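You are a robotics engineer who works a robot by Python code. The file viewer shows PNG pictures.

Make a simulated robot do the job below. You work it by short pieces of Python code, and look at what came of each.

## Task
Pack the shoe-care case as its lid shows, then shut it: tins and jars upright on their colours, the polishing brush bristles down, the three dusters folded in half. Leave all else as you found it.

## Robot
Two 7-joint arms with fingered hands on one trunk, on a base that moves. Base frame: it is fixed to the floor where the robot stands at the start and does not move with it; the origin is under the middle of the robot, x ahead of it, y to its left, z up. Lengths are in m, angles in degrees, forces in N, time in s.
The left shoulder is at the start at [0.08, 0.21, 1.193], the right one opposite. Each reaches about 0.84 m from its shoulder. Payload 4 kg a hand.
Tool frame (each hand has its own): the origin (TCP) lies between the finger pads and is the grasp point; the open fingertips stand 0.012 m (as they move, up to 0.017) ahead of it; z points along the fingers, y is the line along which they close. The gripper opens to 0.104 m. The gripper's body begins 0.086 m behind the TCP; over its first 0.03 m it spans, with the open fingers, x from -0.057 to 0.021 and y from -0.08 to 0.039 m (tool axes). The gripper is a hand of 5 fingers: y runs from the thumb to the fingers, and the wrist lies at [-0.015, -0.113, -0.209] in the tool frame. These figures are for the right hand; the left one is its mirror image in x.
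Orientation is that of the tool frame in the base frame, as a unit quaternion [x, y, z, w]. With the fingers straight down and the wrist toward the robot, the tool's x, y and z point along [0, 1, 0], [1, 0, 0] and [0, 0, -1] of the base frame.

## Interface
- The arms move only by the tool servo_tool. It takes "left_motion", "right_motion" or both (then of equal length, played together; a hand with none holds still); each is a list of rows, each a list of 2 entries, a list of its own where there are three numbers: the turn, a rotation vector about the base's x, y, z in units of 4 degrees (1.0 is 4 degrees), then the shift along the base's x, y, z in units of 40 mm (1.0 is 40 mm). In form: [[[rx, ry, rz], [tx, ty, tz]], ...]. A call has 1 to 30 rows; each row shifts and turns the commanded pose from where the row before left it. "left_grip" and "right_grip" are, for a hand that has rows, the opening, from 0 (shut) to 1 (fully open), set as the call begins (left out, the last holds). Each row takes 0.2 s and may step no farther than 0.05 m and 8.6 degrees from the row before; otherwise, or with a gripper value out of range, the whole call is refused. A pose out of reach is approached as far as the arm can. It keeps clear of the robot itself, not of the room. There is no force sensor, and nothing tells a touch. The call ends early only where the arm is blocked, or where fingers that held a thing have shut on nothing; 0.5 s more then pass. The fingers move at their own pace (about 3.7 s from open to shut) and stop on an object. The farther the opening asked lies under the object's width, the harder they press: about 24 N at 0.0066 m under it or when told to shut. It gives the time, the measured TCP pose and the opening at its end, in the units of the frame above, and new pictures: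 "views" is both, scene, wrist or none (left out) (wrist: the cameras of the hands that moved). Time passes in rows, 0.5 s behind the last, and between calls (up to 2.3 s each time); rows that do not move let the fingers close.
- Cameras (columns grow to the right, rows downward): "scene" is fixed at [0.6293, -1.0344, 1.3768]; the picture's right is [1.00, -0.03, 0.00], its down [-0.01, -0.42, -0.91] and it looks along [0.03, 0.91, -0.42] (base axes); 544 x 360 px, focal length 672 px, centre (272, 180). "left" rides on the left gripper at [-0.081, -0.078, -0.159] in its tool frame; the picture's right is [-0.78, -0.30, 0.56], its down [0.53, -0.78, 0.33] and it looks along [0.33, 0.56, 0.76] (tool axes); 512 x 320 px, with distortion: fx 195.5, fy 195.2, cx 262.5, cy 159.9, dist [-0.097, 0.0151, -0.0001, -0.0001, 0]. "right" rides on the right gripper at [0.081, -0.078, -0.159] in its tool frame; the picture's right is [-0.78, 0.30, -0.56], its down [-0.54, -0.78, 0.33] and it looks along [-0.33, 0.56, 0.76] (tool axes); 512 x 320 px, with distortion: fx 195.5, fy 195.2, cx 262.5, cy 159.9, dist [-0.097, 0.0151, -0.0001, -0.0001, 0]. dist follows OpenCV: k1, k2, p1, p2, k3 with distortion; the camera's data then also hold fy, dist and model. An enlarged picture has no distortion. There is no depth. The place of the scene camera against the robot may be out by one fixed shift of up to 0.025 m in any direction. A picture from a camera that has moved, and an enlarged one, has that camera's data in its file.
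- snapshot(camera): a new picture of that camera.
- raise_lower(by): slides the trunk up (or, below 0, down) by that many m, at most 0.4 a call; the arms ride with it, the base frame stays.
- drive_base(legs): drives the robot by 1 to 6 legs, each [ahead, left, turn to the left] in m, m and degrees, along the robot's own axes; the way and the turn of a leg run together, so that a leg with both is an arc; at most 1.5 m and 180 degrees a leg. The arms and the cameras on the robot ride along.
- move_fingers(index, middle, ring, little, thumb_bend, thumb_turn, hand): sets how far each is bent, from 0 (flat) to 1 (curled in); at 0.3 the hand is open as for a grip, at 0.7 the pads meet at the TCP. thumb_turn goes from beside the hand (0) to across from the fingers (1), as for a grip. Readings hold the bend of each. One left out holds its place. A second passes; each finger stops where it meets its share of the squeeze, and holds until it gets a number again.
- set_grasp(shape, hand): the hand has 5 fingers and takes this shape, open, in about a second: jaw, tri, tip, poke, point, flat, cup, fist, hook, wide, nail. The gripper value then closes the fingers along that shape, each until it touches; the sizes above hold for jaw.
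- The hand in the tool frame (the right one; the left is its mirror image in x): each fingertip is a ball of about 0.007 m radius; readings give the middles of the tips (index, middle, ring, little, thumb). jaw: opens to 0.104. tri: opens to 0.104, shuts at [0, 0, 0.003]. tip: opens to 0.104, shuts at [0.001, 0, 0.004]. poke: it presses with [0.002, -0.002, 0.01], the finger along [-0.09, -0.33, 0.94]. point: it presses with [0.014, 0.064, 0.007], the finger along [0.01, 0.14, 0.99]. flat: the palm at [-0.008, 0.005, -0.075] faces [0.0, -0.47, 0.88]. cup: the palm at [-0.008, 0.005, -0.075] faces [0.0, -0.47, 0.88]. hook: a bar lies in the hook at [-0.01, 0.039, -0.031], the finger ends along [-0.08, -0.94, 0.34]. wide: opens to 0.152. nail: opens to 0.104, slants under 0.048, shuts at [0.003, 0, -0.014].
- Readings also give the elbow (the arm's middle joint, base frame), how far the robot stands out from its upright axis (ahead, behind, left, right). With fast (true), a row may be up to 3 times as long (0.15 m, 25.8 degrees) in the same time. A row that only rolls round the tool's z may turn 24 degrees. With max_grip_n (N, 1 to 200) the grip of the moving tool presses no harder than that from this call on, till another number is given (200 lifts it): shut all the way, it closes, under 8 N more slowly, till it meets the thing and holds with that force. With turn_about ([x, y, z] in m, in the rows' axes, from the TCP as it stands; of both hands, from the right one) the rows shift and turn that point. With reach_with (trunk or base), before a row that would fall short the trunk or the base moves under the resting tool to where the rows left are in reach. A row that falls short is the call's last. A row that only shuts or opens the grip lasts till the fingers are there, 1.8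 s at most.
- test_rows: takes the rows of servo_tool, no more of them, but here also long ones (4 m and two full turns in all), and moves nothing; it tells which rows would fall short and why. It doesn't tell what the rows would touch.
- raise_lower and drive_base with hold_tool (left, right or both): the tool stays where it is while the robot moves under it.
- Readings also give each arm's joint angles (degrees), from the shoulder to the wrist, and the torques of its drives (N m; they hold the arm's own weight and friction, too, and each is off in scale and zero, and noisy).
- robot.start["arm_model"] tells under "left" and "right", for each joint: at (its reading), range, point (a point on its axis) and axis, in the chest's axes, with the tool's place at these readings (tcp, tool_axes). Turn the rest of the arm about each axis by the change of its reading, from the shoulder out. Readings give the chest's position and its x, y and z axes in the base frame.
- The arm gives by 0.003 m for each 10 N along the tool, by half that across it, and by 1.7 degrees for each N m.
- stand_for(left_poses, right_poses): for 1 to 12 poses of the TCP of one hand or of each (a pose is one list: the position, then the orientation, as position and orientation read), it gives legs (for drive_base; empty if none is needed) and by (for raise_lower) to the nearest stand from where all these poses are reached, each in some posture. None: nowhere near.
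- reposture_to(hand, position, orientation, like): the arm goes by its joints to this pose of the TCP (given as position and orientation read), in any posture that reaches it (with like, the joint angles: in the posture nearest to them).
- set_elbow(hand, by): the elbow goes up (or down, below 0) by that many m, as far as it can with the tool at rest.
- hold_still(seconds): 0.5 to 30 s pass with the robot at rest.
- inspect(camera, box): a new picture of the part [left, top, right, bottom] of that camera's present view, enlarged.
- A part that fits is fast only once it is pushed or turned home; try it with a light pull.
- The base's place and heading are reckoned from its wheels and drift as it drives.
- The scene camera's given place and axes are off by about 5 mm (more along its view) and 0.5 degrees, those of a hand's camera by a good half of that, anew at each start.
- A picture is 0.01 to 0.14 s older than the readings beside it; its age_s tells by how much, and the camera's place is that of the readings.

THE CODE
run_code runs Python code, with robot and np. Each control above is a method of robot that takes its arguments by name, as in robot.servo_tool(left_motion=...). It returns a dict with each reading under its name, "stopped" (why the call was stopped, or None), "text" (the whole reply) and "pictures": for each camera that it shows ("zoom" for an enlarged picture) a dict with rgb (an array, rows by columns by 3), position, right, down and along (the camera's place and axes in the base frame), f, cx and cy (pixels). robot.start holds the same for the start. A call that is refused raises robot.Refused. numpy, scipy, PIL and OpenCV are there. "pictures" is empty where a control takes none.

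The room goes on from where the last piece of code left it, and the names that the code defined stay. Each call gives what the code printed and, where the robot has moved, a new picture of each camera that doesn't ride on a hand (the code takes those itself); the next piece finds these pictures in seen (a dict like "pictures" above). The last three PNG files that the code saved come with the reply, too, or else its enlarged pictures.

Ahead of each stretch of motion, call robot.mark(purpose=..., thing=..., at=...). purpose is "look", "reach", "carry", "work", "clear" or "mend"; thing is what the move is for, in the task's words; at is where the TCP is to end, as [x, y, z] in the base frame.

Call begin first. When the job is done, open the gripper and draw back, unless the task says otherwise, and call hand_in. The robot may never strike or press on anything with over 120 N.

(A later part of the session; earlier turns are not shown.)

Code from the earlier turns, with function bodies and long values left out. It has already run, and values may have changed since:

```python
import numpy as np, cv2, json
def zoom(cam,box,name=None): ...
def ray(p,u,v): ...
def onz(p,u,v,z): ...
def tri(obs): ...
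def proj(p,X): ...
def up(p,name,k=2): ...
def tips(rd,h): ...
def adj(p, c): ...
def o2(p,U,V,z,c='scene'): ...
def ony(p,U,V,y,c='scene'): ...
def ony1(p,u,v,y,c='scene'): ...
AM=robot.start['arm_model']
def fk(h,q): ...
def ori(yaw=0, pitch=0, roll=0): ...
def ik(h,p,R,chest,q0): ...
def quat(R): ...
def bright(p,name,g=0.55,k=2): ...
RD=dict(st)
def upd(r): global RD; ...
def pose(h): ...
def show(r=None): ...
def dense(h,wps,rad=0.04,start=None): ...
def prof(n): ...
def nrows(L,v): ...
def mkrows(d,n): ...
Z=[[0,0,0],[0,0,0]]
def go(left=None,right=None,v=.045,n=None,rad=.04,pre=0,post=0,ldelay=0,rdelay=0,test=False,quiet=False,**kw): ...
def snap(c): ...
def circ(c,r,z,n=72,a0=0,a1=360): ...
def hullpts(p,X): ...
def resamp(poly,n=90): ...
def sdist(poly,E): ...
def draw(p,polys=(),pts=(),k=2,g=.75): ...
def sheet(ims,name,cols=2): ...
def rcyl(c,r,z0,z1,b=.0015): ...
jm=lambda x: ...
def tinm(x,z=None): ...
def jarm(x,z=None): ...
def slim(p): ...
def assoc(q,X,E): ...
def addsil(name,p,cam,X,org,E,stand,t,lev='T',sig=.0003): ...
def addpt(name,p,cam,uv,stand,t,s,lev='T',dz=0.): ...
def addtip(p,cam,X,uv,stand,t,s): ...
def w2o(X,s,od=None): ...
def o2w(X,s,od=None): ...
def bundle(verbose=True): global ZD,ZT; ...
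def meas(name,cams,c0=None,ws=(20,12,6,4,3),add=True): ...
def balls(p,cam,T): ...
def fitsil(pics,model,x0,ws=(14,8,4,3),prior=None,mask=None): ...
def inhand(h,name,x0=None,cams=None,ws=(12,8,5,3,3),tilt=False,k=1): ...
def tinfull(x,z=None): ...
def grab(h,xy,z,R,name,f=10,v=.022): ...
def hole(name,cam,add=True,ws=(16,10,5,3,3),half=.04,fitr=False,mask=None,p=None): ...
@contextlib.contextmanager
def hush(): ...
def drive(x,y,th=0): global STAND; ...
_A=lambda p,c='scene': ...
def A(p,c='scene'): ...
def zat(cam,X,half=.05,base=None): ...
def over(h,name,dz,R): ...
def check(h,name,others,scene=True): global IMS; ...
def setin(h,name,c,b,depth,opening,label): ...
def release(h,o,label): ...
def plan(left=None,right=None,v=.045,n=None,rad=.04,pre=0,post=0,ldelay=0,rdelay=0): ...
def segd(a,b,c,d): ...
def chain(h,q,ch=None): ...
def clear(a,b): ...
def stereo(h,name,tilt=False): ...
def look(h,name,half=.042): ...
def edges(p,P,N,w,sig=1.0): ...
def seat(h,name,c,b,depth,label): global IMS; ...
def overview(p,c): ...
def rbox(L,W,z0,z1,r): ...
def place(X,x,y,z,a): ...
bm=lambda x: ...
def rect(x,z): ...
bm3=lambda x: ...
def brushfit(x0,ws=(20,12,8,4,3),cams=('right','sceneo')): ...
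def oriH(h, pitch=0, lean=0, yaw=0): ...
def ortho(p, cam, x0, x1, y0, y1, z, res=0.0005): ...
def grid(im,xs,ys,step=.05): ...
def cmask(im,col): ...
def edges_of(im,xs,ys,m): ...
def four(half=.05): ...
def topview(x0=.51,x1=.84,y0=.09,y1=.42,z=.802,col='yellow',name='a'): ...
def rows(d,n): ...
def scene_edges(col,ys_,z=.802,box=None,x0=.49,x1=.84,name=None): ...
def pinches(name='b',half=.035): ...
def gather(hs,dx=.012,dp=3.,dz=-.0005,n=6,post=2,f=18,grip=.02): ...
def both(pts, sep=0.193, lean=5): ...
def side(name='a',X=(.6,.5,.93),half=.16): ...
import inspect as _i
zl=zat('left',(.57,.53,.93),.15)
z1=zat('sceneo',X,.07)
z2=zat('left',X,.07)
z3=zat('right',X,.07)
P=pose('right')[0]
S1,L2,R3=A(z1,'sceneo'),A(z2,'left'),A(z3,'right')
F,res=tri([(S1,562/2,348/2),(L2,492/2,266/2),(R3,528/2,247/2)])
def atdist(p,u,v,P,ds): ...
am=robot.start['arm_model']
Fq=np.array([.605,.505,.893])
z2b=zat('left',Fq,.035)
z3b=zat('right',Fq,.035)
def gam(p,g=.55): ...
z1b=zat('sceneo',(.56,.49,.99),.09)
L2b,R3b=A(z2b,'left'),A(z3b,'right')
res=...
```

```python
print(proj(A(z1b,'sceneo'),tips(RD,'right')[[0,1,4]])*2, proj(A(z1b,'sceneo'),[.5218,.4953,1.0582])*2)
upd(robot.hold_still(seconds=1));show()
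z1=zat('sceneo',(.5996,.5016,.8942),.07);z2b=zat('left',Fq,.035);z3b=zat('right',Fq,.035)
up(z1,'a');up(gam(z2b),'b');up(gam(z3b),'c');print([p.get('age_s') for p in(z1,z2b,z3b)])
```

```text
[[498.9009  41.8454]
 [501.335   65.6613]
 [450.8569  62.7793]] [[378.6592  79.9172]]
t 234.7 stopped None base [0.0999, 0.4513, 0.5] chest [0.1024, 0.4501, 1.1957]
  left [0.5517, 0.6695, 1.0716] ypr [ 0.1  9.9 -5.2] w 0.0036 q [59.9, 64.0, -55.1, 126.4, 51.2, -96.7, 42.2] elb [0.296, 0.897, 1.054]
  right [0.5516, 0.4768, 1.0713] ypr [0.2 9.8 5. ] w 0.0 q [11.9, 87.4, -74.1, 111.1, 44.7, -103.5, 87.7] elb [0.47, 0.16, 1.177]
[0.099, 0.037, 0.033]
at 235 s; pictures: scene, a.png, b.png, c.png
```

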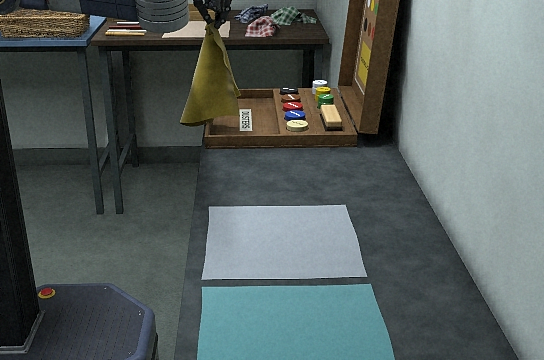

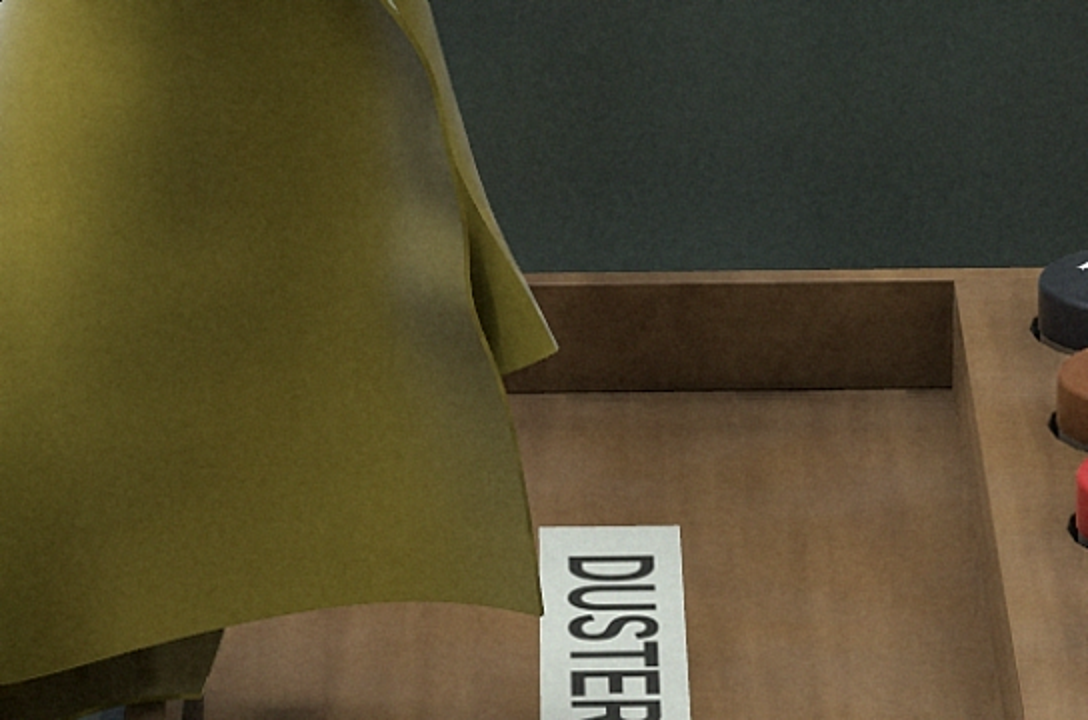

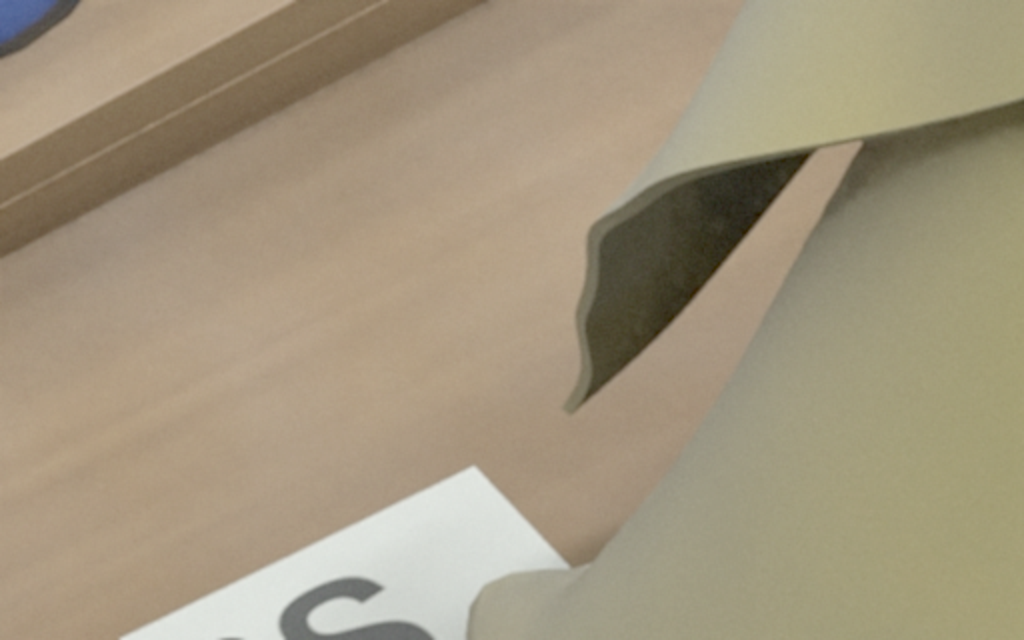

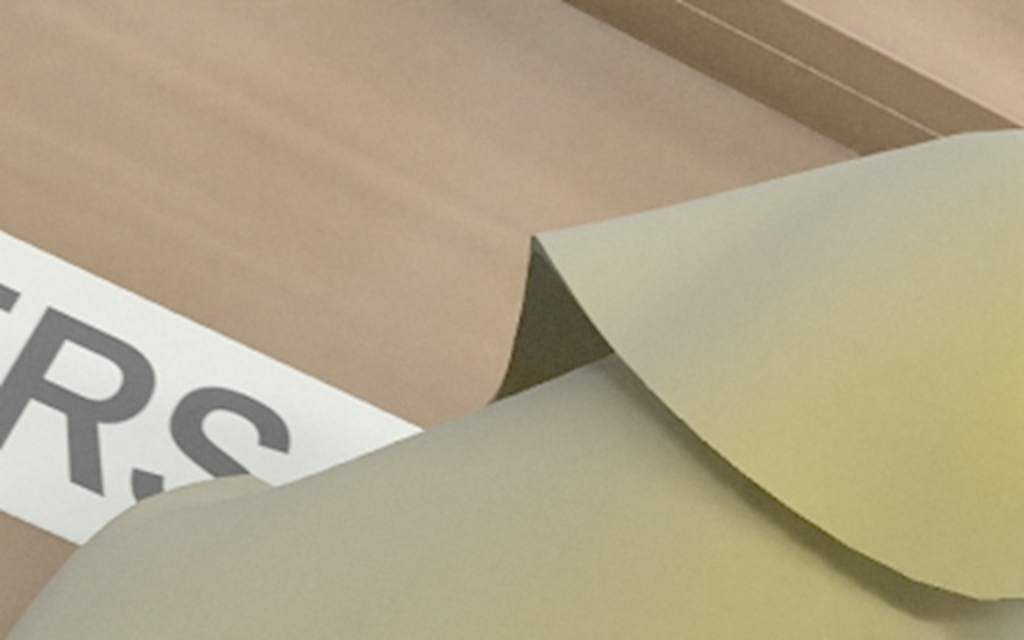

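```python
zl=zat('left',(.56,.5,.92),.11);zr=zat('right',(.56,.5,.92),.11);zs=zat('sceneo',(.56,.5,.92),.12)
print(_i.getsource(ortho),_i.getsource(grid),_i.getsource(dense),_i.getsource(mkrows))
ims=[]
for p,c in((zl,'left'),(zr,'right')):
    im,xs,ys=ortho(p,c,.47,.65,.42,.6,.90);ims.append(grid(im,xs,ys))
sheet(ims,'a',2)
print(RD['left_fingertips'])
```

```text
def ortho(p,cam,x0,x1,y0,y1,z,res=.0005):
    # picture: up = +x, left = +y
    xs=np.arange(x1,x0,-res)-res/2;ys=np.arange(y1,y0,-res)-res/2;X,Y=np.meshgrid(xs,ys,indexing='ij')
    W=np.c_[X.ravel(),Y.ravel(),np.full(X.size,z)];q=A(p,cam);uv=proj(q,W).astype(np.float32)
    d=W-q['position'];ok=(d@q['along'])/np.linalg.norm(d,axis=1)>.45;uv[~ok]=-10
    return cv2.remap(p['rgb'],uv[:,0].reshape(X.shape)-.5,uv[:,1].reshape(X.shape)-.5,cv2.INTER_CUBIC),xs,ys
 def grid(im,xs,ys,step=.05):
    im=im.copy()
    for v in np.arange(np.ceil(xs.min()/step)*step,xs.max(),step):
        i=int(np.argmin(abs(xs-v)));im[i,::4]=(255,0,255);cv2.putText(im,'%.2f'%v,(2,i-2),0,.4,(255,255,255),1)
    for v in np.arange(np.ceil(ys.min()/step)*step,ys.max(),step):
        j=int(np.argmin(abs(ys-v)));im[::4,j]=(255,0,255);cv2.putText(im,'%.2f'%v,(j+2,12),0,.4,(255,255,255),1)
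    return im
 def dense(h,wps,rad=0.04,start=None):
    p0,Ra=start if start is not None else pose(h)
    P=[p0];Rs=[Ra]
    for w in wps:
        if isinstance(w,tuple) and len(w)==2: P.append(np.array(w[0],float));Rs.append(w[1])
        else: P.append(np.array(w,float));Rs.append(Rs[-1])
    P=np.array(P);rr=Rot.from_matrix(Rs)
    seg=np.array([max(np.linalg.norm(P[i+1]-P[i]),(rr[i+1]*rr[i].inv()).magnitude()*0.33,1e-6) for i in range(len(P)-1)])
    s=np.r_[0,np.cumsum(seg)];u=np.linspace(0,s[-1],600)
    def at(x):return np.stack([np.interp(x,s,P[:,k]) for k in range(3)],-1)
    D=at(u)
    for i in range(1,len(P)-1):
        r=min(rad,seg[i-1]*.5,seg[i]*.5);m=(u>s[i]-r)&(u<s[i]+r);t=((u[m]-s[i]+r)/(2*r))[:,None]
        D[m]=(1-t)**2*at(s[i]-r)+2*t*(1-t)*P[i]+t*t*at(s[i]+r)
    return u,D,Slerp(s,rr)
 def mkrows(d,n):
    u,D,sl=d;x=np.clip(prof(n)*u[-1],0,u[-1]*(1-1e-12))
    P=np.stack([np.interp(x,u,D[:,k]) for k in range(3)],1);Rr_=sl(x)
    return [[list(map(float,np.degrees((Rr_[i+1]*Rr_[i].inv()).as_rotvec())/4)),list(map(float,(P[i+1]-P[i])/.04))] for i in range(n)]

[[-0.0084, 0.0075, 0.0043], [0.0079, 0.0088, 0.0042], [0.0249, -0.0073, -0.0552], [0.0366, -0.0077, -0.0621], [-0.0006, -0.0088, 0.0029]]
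at 235 s; pictures: a.png
```

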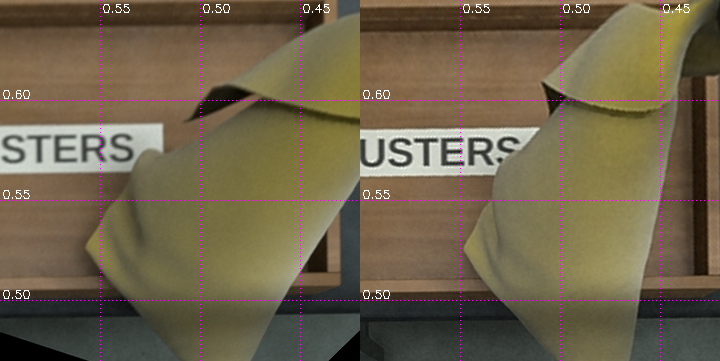

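```python
RLs=oriH('left',0,88,-10)
G=np.array([.595,.488,.917])
wp=[((.585,.63,.96),oriH('left',3,60,-7)),((.592,.555,.917),RLs)]
go(left=wp+[(G,RLs)],test=True)
q=np.array(RD['left_joint angles']);ch=np.array(RD['chest position']);cr=chain('right',np.array(RD['right_joint angles']))
u,D,sl=dense('left',wp+[(G,RLs)])
for i in range(0,600,66):
    q,e=ik('left',D[i],sl(u[i]).as_matrix(),ch,q);c=chain('left',q);print(D[i].round(3),q.round(),round(e,2),c['el'].round(2),c['wr'].round(3),round(clear(c,cr),3))
```

```text
15 rows: every row is in reach
left fingertips at the last pose, as now bent (base frame): [[0.602, 0.482, 0.926], [0.602, 0.482, 0.909], [0.598, 0.544, 0.894], [0.598, 0.551, 0.882], [0.585, 0.486, 0.917]]
[0.552 0.67  1.072] [ 60.  64. -55. 126.  51. -97.  42.] 0.0 [0.3  0.9  1.05] [0.404 0.703 1.256] 0.0
[0.558 0.662 1.051] [ 64.  55. -55. 123.  55. -90.  37.] 0.0 [0.27 0.88 1.01] [0.419 0.734 1.23 ] 0.026
[0.564 0.655 1.03 ] [ 67.  47. -55. 118.  60. -84.  30.] 0.0 [0.25 0.86 0.98] [0.434 0.763 1.197] 0.056
[0.571 0.647 1.009] [ 69.  40. -55. 112.  66. -80.  23.] 0.0 [0.23 0.84 0.96] [0.451 0.789 1.158] 0.089
[0.577 0.64  0.987] [ 69.  34. -54. 105.  74. -78.  16.] 0.0 [0.22 0.81 0.94] [0.468 0.811 1.113] 0.107
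[0.583 0.631 0.967] [ 68.  30. -53.  96.  82. -76.   9.] 0.0 [0.22 0.79 0.93] [0.485 0.827 1.062] 0.111
[0.587 0.611 0.949] [ 65.  26. -52.  89.  88. -75.   5.] 0.0 [0.22 0.78 0.92] [0.498 0.823 1.012] 0.107
[0.589 0.582 0.933] [ 61.  22. -52.  81.  96. -73.   1.] 0.0 [0.22 0.76 0.91] [0.508 0.805 0.961] 0.101
[0.592 0.55  0.919] [ 55.  19. -51.  74. 104. -70.  -4.] 0.0 [0.22 0.74 0.91] [0.517 0.776 0.911] 0.096
[0.595 0.493 0.917] [ 49.  17. -53.  76. 103. -62.  -4.] 0.0 [0.22 0.73 0.91] [0.52  0.719 0.909] 0.083
at 235 s; pictures: scene
```

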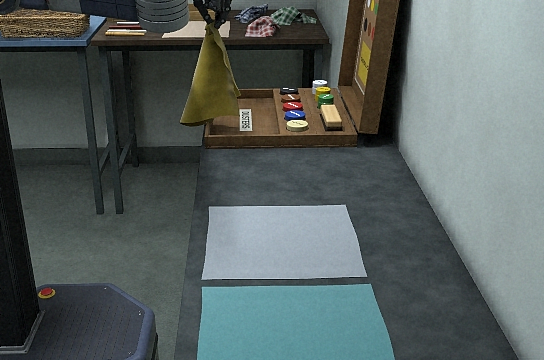

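```python
robot.mark(purpose='mend',thing='yellow duster, the corner that slipped',at=G.tolist())
go(left=[((.585,.63,.96),oriH('left',3,60,-7)),((.594,.55,.917),RLs)],left_grip=.26,max_grip_n=16)
print(tips(RD,'left'))
C0=np.array([.5924,.5066,.8937])
zl=zat('left',C0+[0,-.01,.02],.06);zr=zat('right',C0+[0,0,.02],.07);zs=zat('sceneo',C0+[0,0,.02],.08)
up(gam(zl,.7),'a');up(gam(zr,.7),'b');up(zs,'c')
print(proj(A(zl,'left'),[C0,G,[.5715,.5171,.9715]])*2)
```

```text
t 237.8 stopped None base [0.0999, 0.4513, 0.5] chest [0.1025, 0.4497, 1.195]
  left [0.5941, 0.5492, 0.9168] ypr [-10.2  -0.1 -87.8] w 0.028 q [54.4, 20.0, -50.1, 73.5, 104.5, -70.4, -4.2] elb [0.218, 0.742, 0.909]
  right [0.5517, 0.4764, 1.0713] ypr [0.2 9.8 5. ] w 0.0 q [11.8, 87.5, -74.0, 111.1, 44.7, -103.5, 87.6] elb [0.47, 0.161, 1.177]
[[0.6144 0.5403 0.9259]
 [0.6123 0.5415 0.9093]
 [0.5968 0.6057 0.8941]
 [0.5976 0.6131 0.8827]
 [0.5727 0.5498 0.9171]]
[[394.626  359.9721]
 [527.5693 290.2429]
 [806.2055 256.8461]]
at 238 s; pictures: scene, a.png, b.png, c.png
```

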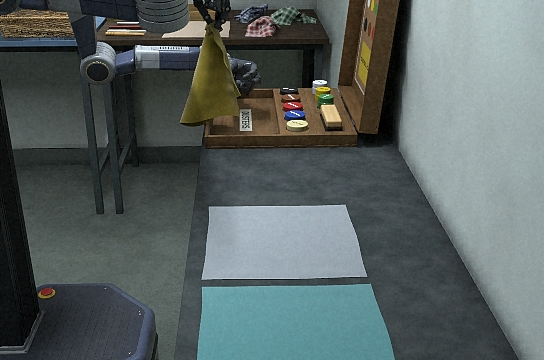

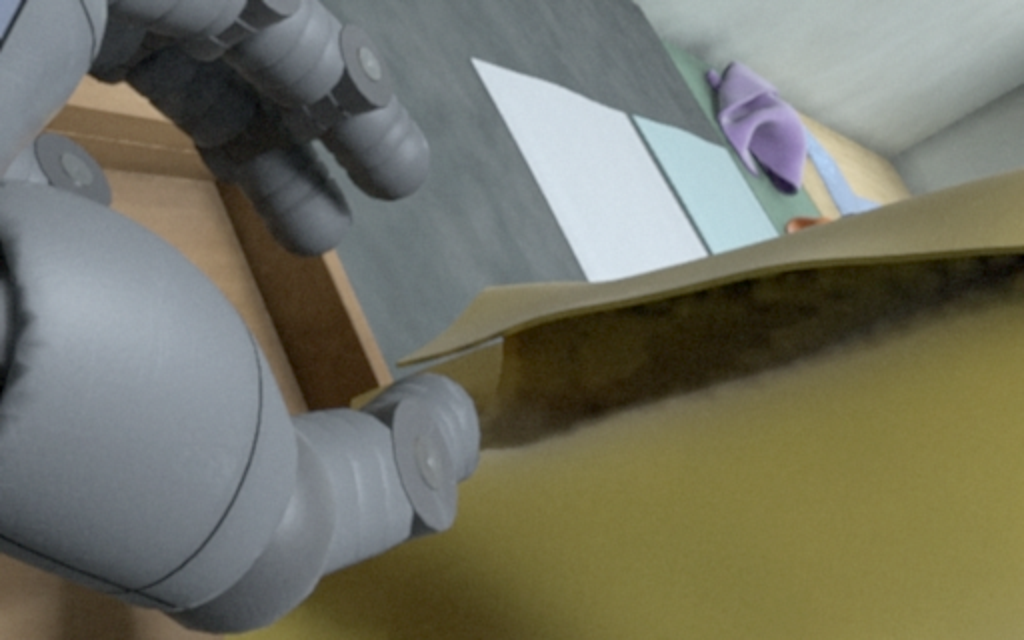

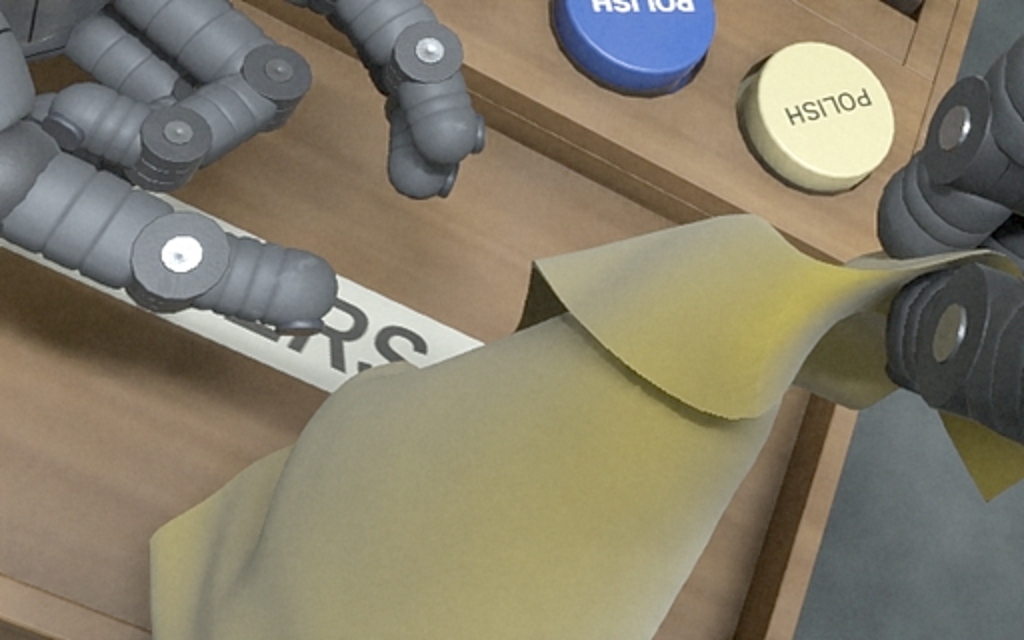

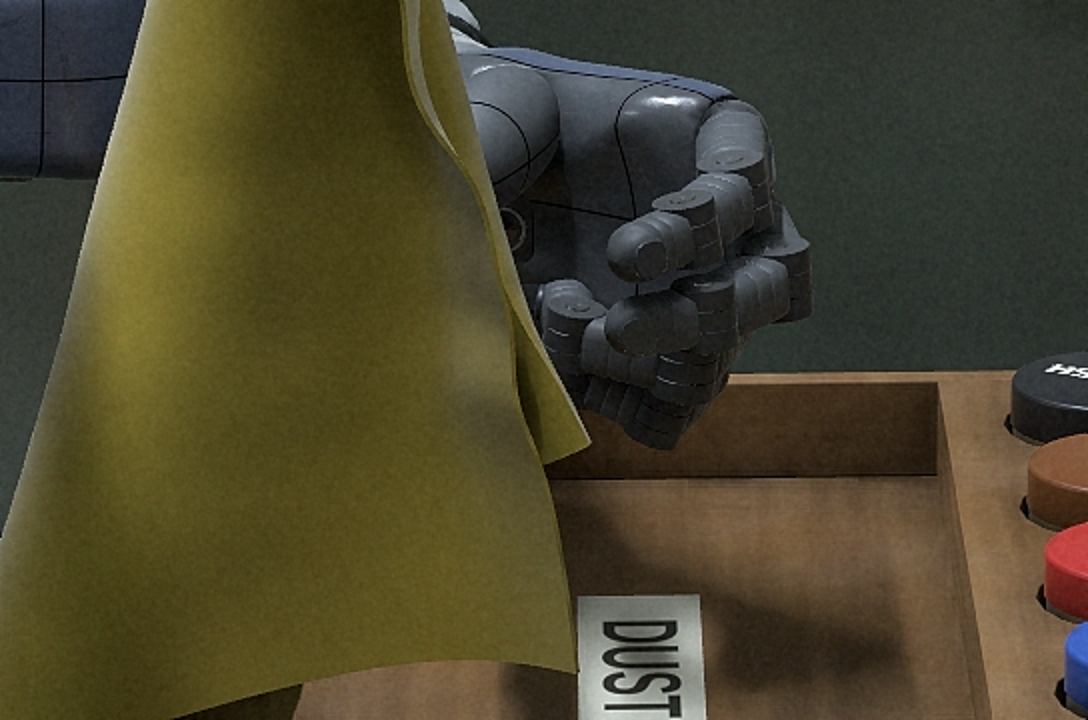

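```python
print(tri([(A(zs,'sceneo'),296,221),(A(zl,'left'),243.5,143.5)]))
G=np.array([.597,.489,.917])
go(left=[((.593,.515,.917),RLs),(G,RLs)],v=.02)
print(tips(RD,'left'))
zl=zat('left',G,.05);zr=zat('right',G,.06);zs=zat('sceneo',G,.06)
up(gam(zl,.7),'a');up(gam(zr,.7),'b');up(gam(zs,.7),'c')
```

```text
(array([0.6029, 0.475 , 0.9042]), [0.0002, 0.0002])
t 239.4 stopped None base [0.0999, 0.4513, 0.5] chest [0.1024, 0.4496, 1.1944]
  left [0.5962, 0.489, 0.9169] ypr [-10.2  -0.2 -88.3] w 0.028 q [48.8, 17.8, -53.2, 76.2, 104.2, -61.1, -3.6] elb [0.219, 0.731, 0.905]
  right [0.5516, 0.4763, 1.0713] ypr [0.2 9.8 5. ] w 0.0 q [11.8, 87.6, -73.9, 111.1, 44.8, -103.6, 87.6] elb [0.47, 0.161, 1.176]
[[0.6165 0.4802 0.926 ]
 [0.6144 0.4812 0.9094]
 [0.5989 0.5453 0.8937]
 [0.5997 0.5525 0.8822]
 [0.5748 0.4896 0.9173]]
at 239 s; pictures: scene, a.png, b.png, c.png
```

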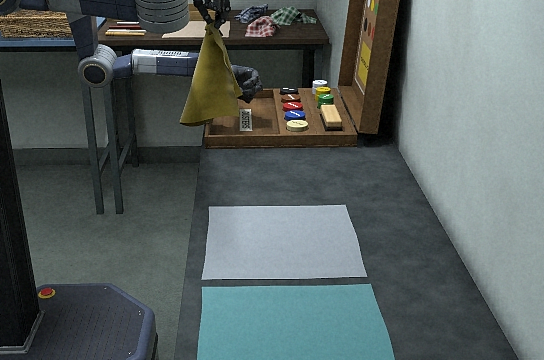

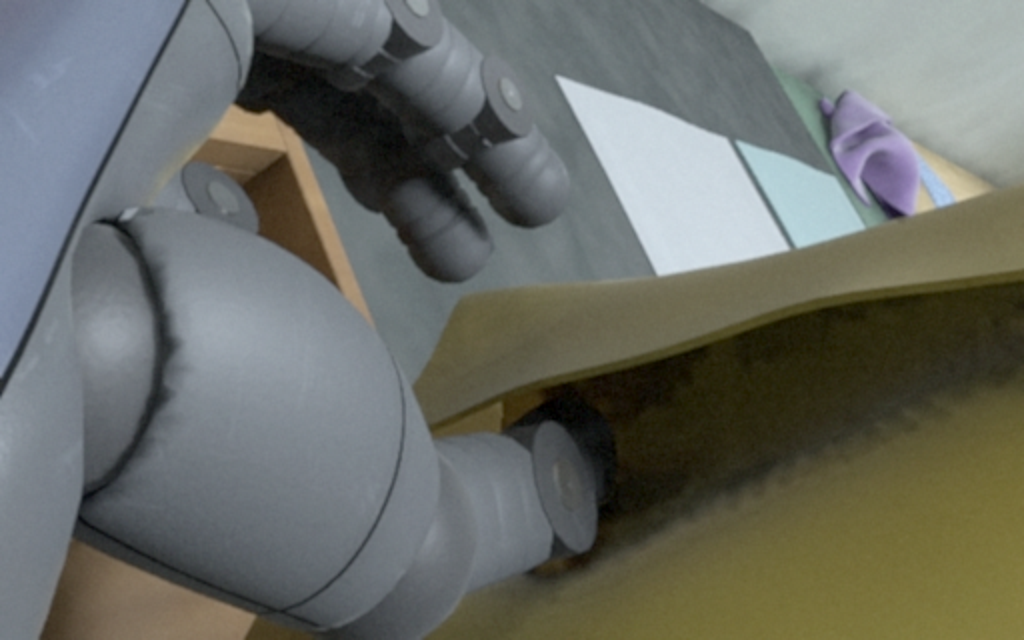

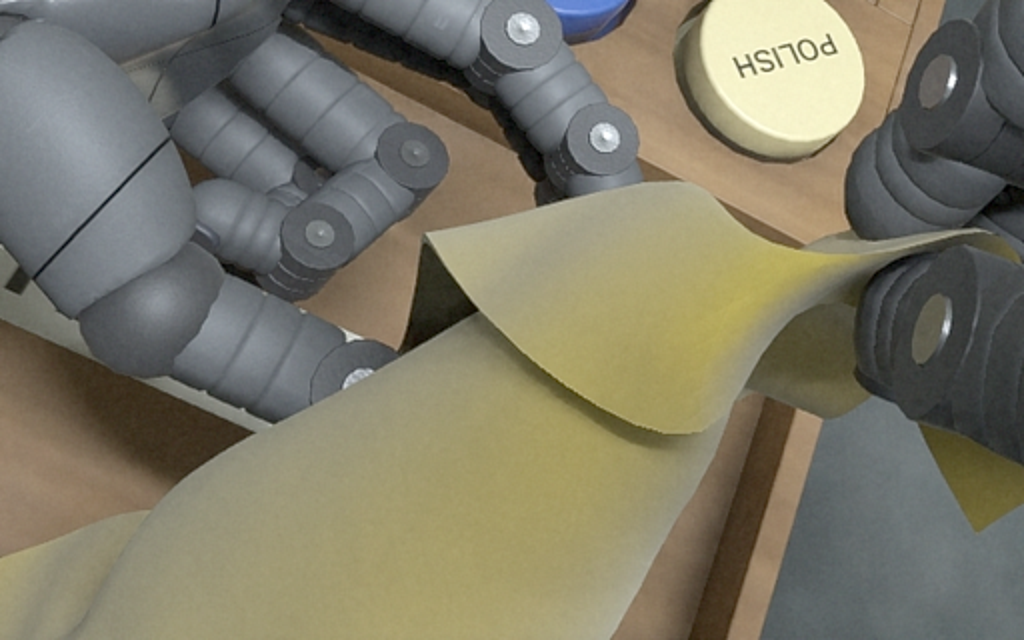

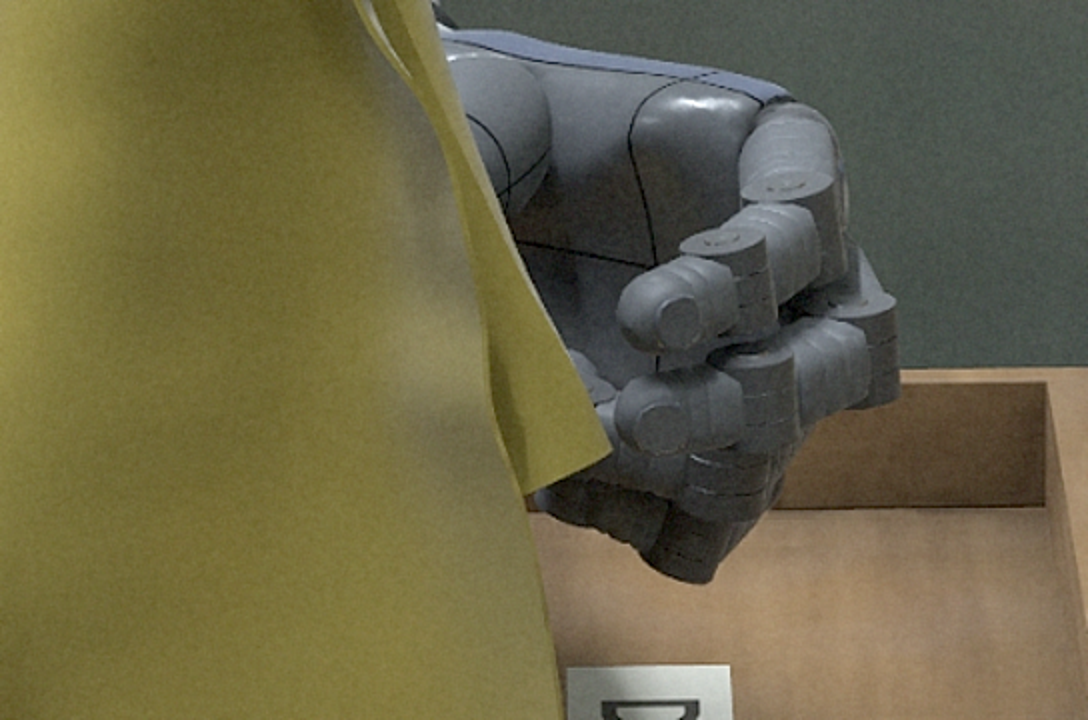

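```python
upd(robot.servo_tool(left_motion=rows([-.003,0,.003],3)+[Z]*4,left_grip=0,max_grip_n=16));show()
print(tips(RD,'left'))
zl=zat('left',G,.05);zs=zat('sceneo',G,.06)
up(gam(zl,.7),'a');up(gam(zs,.7),'c')
```

```text
t 241.3 stopped None base [0.0999, 0.4513, 0.5] chest [0.1024, 0.4496, 1.1944]
  left [0.5935, 0.4891, 0.9201] ypr [-10.1  -0.  -88.3] w 0.0 q [49.5, 17.2, -53.3, 77.4, 103.3, -61.3, -2.7] elb [0.216, 0.729, 0.904]
  right [0.5516, 0.4763, 1.0713] ypr [0.2 9.8 5. ] w 0.0 q [11.8, 87.6, -73.9, 111.1, 44.8, -103.6, 87.6] elb [0.47, 0.161, 1.176]
[[0.5962 0.4837 0.9283]
 [0.5947 0.4841 0.9122]
 [0.5961 0.5454 0.8969]
 [0.597  0.5526 0.8854]
 [0.5822 0.4871 0.9206]]
at 242 s; pictures: scene, a.png, c.png
```

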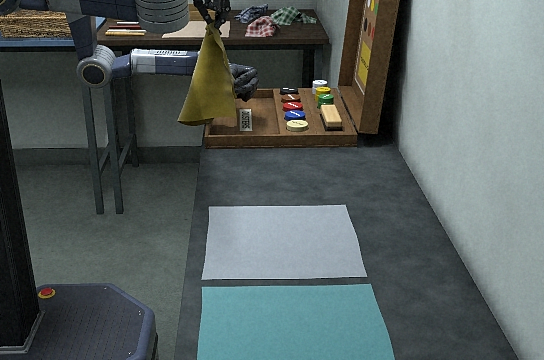

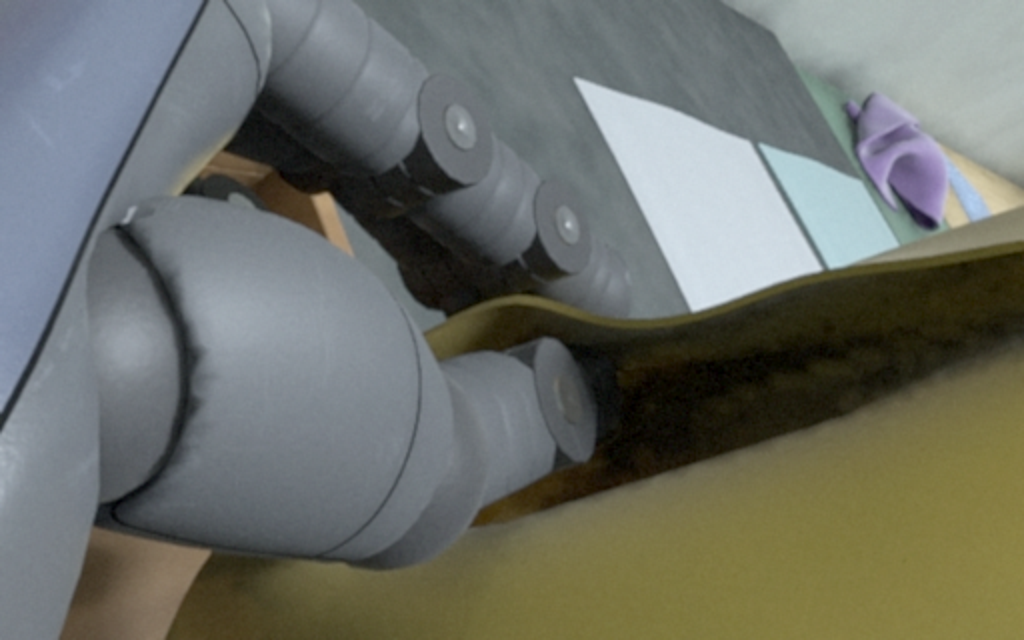

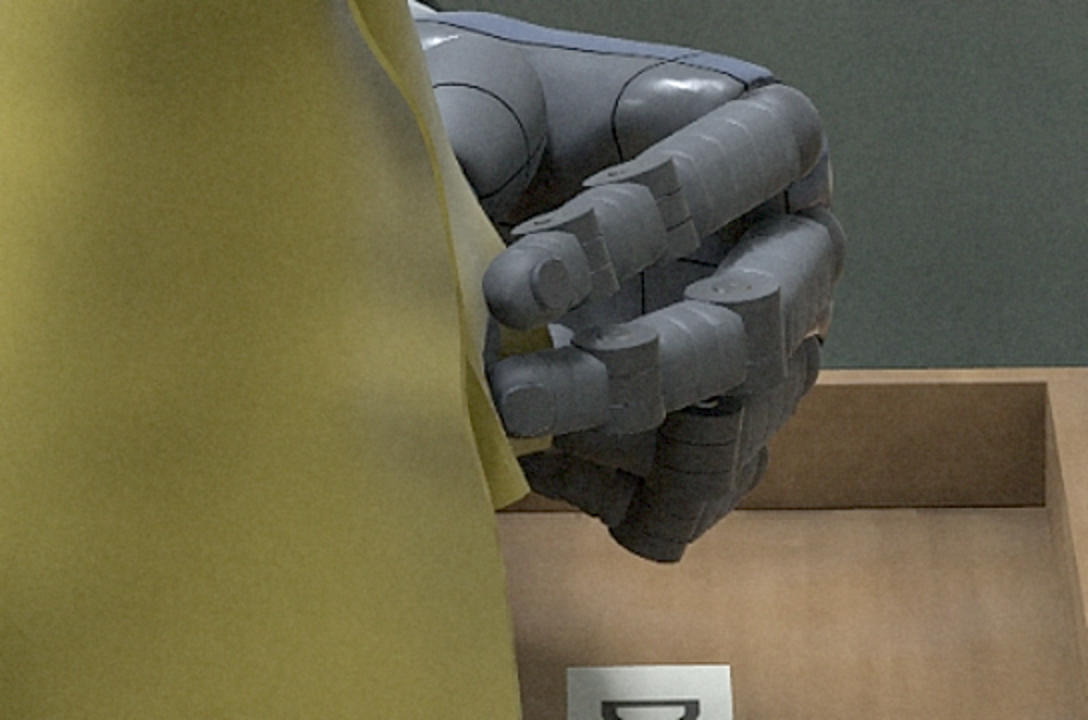

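```python
robot.mark(purpose='carry',thing='yellow duster',at=[.56,.668,1.085])
L=[((.587,.56,.937),oriH('left',2,66,-8)),((.573,.627,.992),oriH('left',6,38,-4)),((.56,.668,1.085),oriH('left',10,5))]
Rr=[((.56,.475,1.085),oriH('right',10,5))]
t=go(left=L,right=Rr,n=16,test=True)
if 'every row' in t['text']:
    go(left=L,right=Rr,n=16,post=2)
    zs=zat('sceneo',(.58,.55,.94),.17);up(zs,'a');sheet([draw(snap('left'),k=1),draw(snap('right'),k=1)],'b',2);pinches('c')
```

```text
16 rows: every row is in reach
left fingertips at the last pose, as now bent (base frame): [[0.562, 0.659, 1.082], [0.562, 0.677, 1.08], [0.543, 0.699, 1.141], [0.542, 0.71, 1.146], [0.55, 0.668, 1.079]]
right fingertips at the last pose, as now bent (base frame): [[0.56, 0.482, 1.083], [0.562, 0.468, 1.081], [0.545, 0.445, 1.146], [0.542, 0.432, 1.149], [0.549, 0.475, 1.079]]
t 245.8 stopped None base [0.0999, 0.4513, 0.5] chest [0.1025, 0.4501, 1.1945]
  left [0.5599, 0.6677, 1.0854] ypr [-0.3 10.1 -4.9] w 0.0 q [57.1, 66.6, -52.4, 124.1, 52.6, -98.1, 42.1] elb [0.311, 0.896, 1.064]
  right [0.5601, 0.4757, 1.0848] ypr [-0.2 10.1  4.9] w 0.0 q [11.7, 89.0, -72.2, 109.3, 45.8, -103.9, 85.9] elb [0.47, 0.161, 1.183]
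left 0.0 [[-0.0091, 0.0002, 0.0032], [0.0078, 0.0003, 0.0042], [-0.0006, -0.0108, 0.0039]]
right 0.0 [[0.0081, 0.0003, 0.0028], [-0.0075, 0.0005, 0.004], [-0.0001, -0.0118, 0.0033]]
at 248 s; pictures: scene, a.png, b.png, c.png
```

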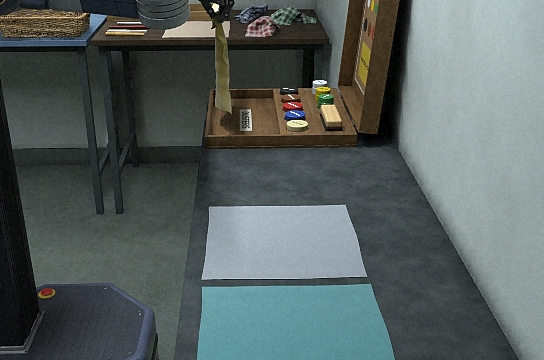

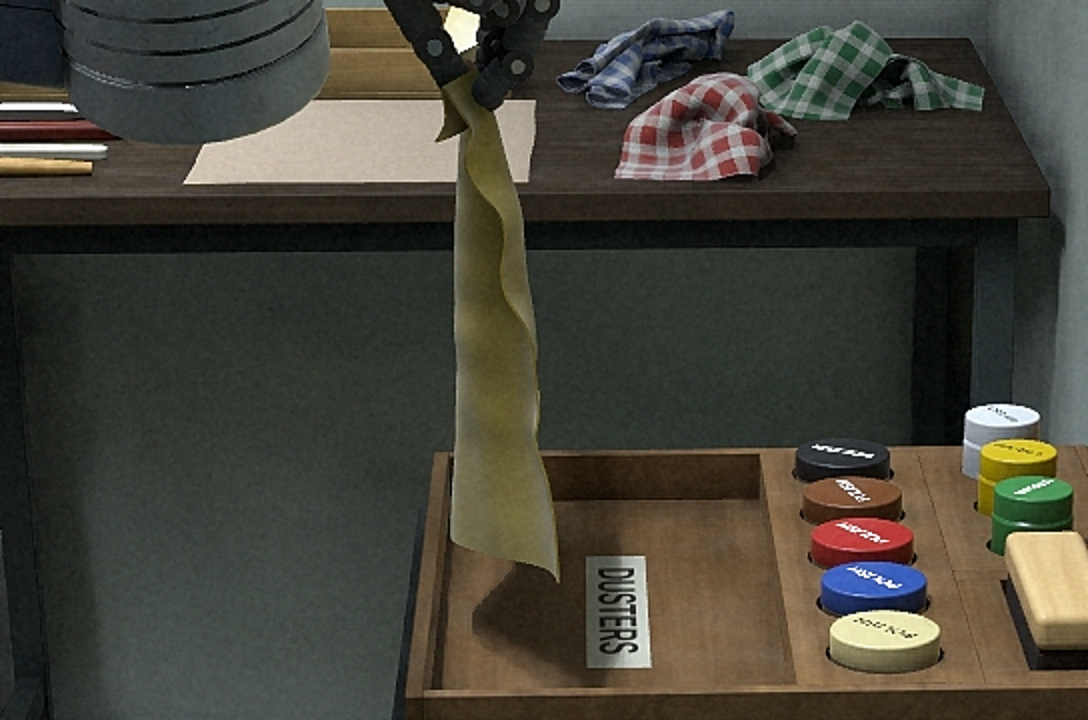

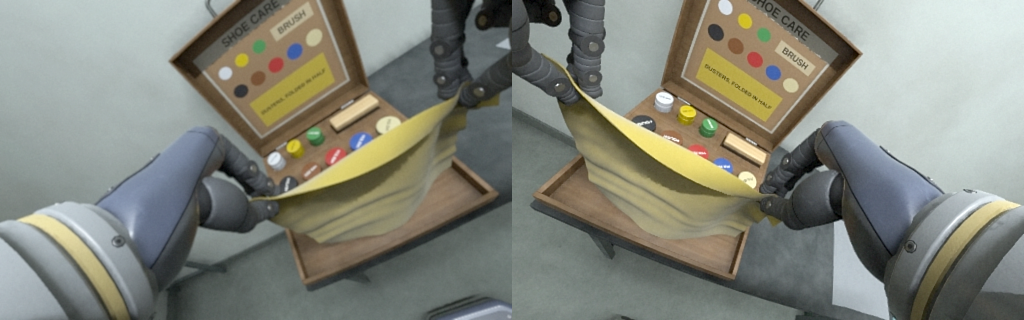

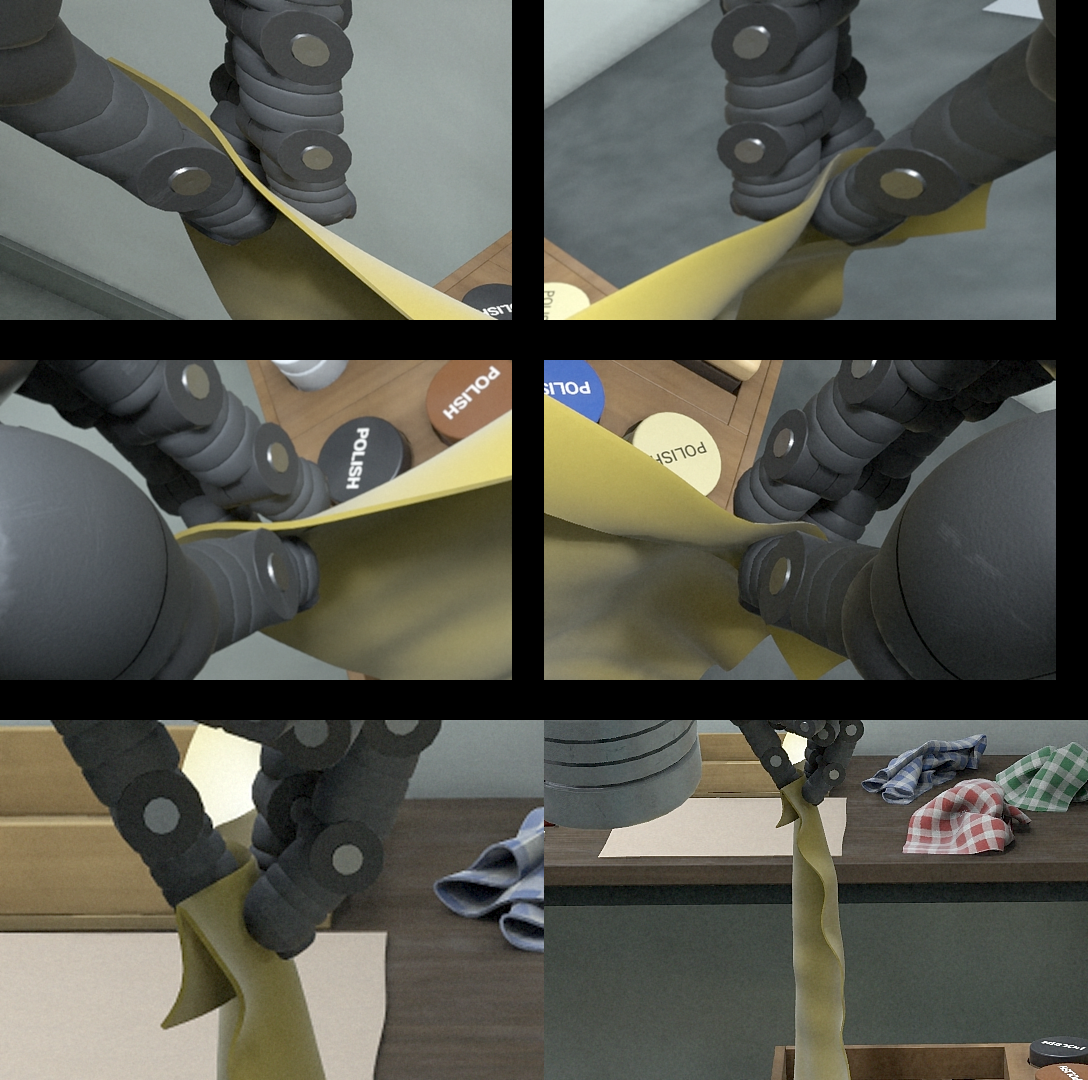

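```python
def ony(p,u,v,y):
    o,d=ray(p,u,v);return o+d*(y-o[1])/d[1]
S=A(zs,'sceneo')
print([ony(S,558/2,582/2,y) for y in(.45,.46,.47)],[ony(S,452/2,541/2,y) for y in(.53,.55,.575)])
zl=zat('left',(.56,.6,.87),.14);zr=zat('right',(.56,.55,.87),.14);up(zl,'a');up(zr,'b')
```

```text
[array([0.5868, 0.45  , 0.8657]), array([0.5866, 0.46  , 0.8623]), array([0.5863, 0.47  , 0.8588])] [array([0.5355, 0.53  , 0.8588]), array([0.5343, 0.55  , 0.8521]), array([0.5329, 0.575 , 0.8437])]
at 248 s; pictures: a.png, b.png
```

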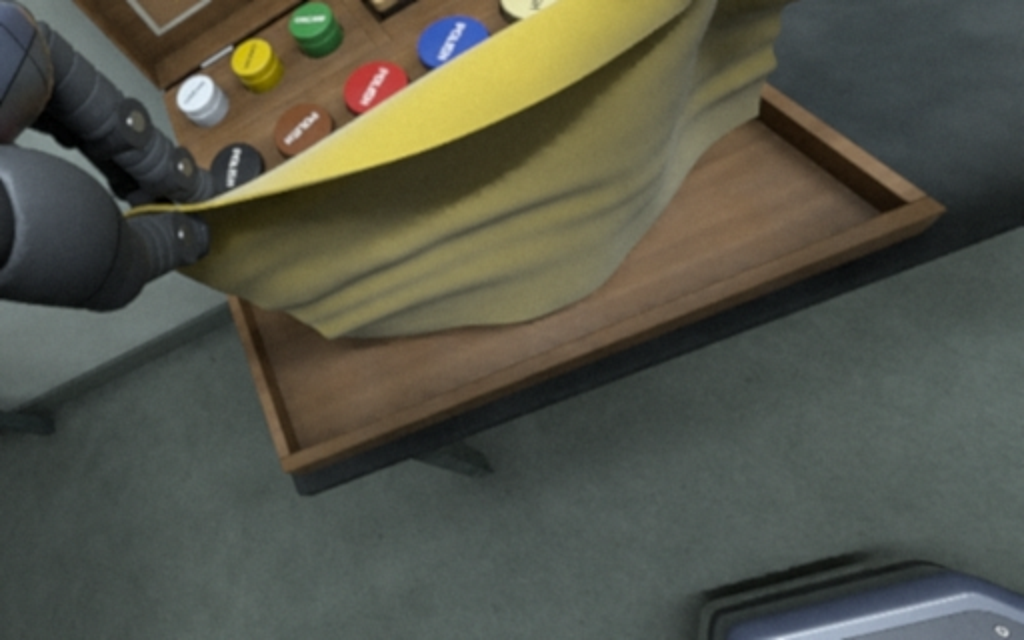

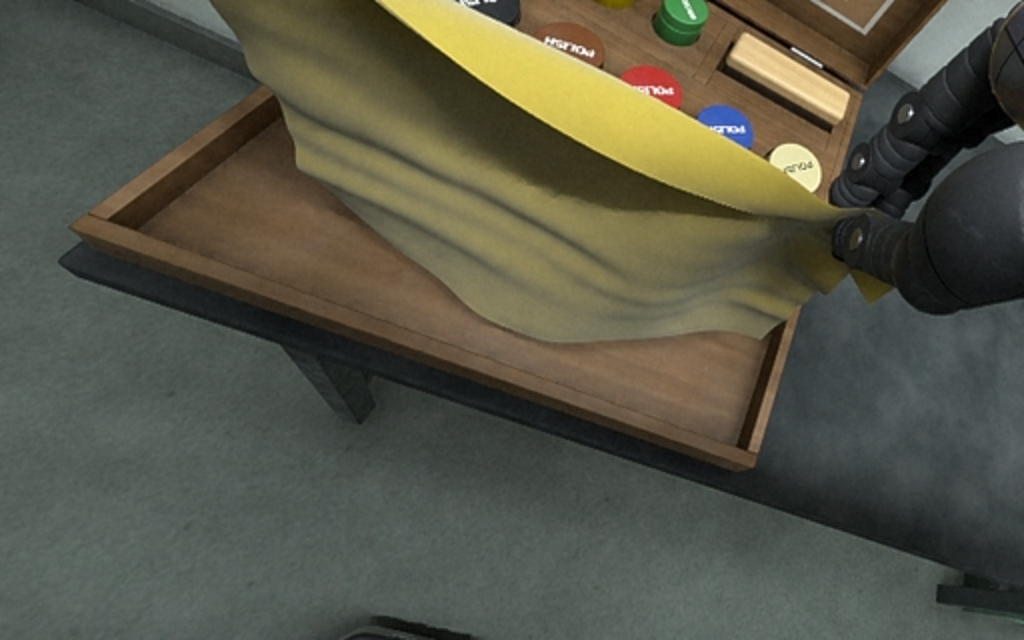

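```python
robot.mark(purpose='work',thing='yellow duster, fold in half in the tray',at=[.565,.572,.825])
m=both([(.555,.572,1.05,8),(.574,.572,1.015,6),(.615,.572,.968,4)],sep=.196)
go(**m,v=.02,rad=.02,post=1)
def lay3(name='a'):
    zs=zat('sceneo',(.6,.55,.87),.11);zl=zat('left',(.6,.58,.82),.17);zr=zat('right',(.6,.56,.82),.17)
    up(zs,name);sheet([draw(zl,k=1),draw(zr,k=1)],'b',2);return zs,zl,zr
zs,zl,zr=lay3();topview(.5,.72,.39,.76,.809,None,'c')
```

```text
t 249.9 stopped None base [0.0999, 0.4513, 0.5] chest [0.1027, 0.45, 1.1935]
  left [0.6149, 0.6693, 0.9669] ypr [ 0.   4.2 -5.2] w 0.0 q [57.3, 53.2, -67.4, 110.5, 38.6, -82.9, 34.1] elb [0.289, 0.868, 1.008]
  right [0.6145, 0.4742, 0.9686] ypr [-0.   4.5  5.1] w 0.0 q [15.5, 77.3, -84.4, 98.1, 37.8, -85.7, 81.9] elb [0.457, 0.143, 1.126]
at 250 s; pictures: scene, a.png, b.png, c.png
```

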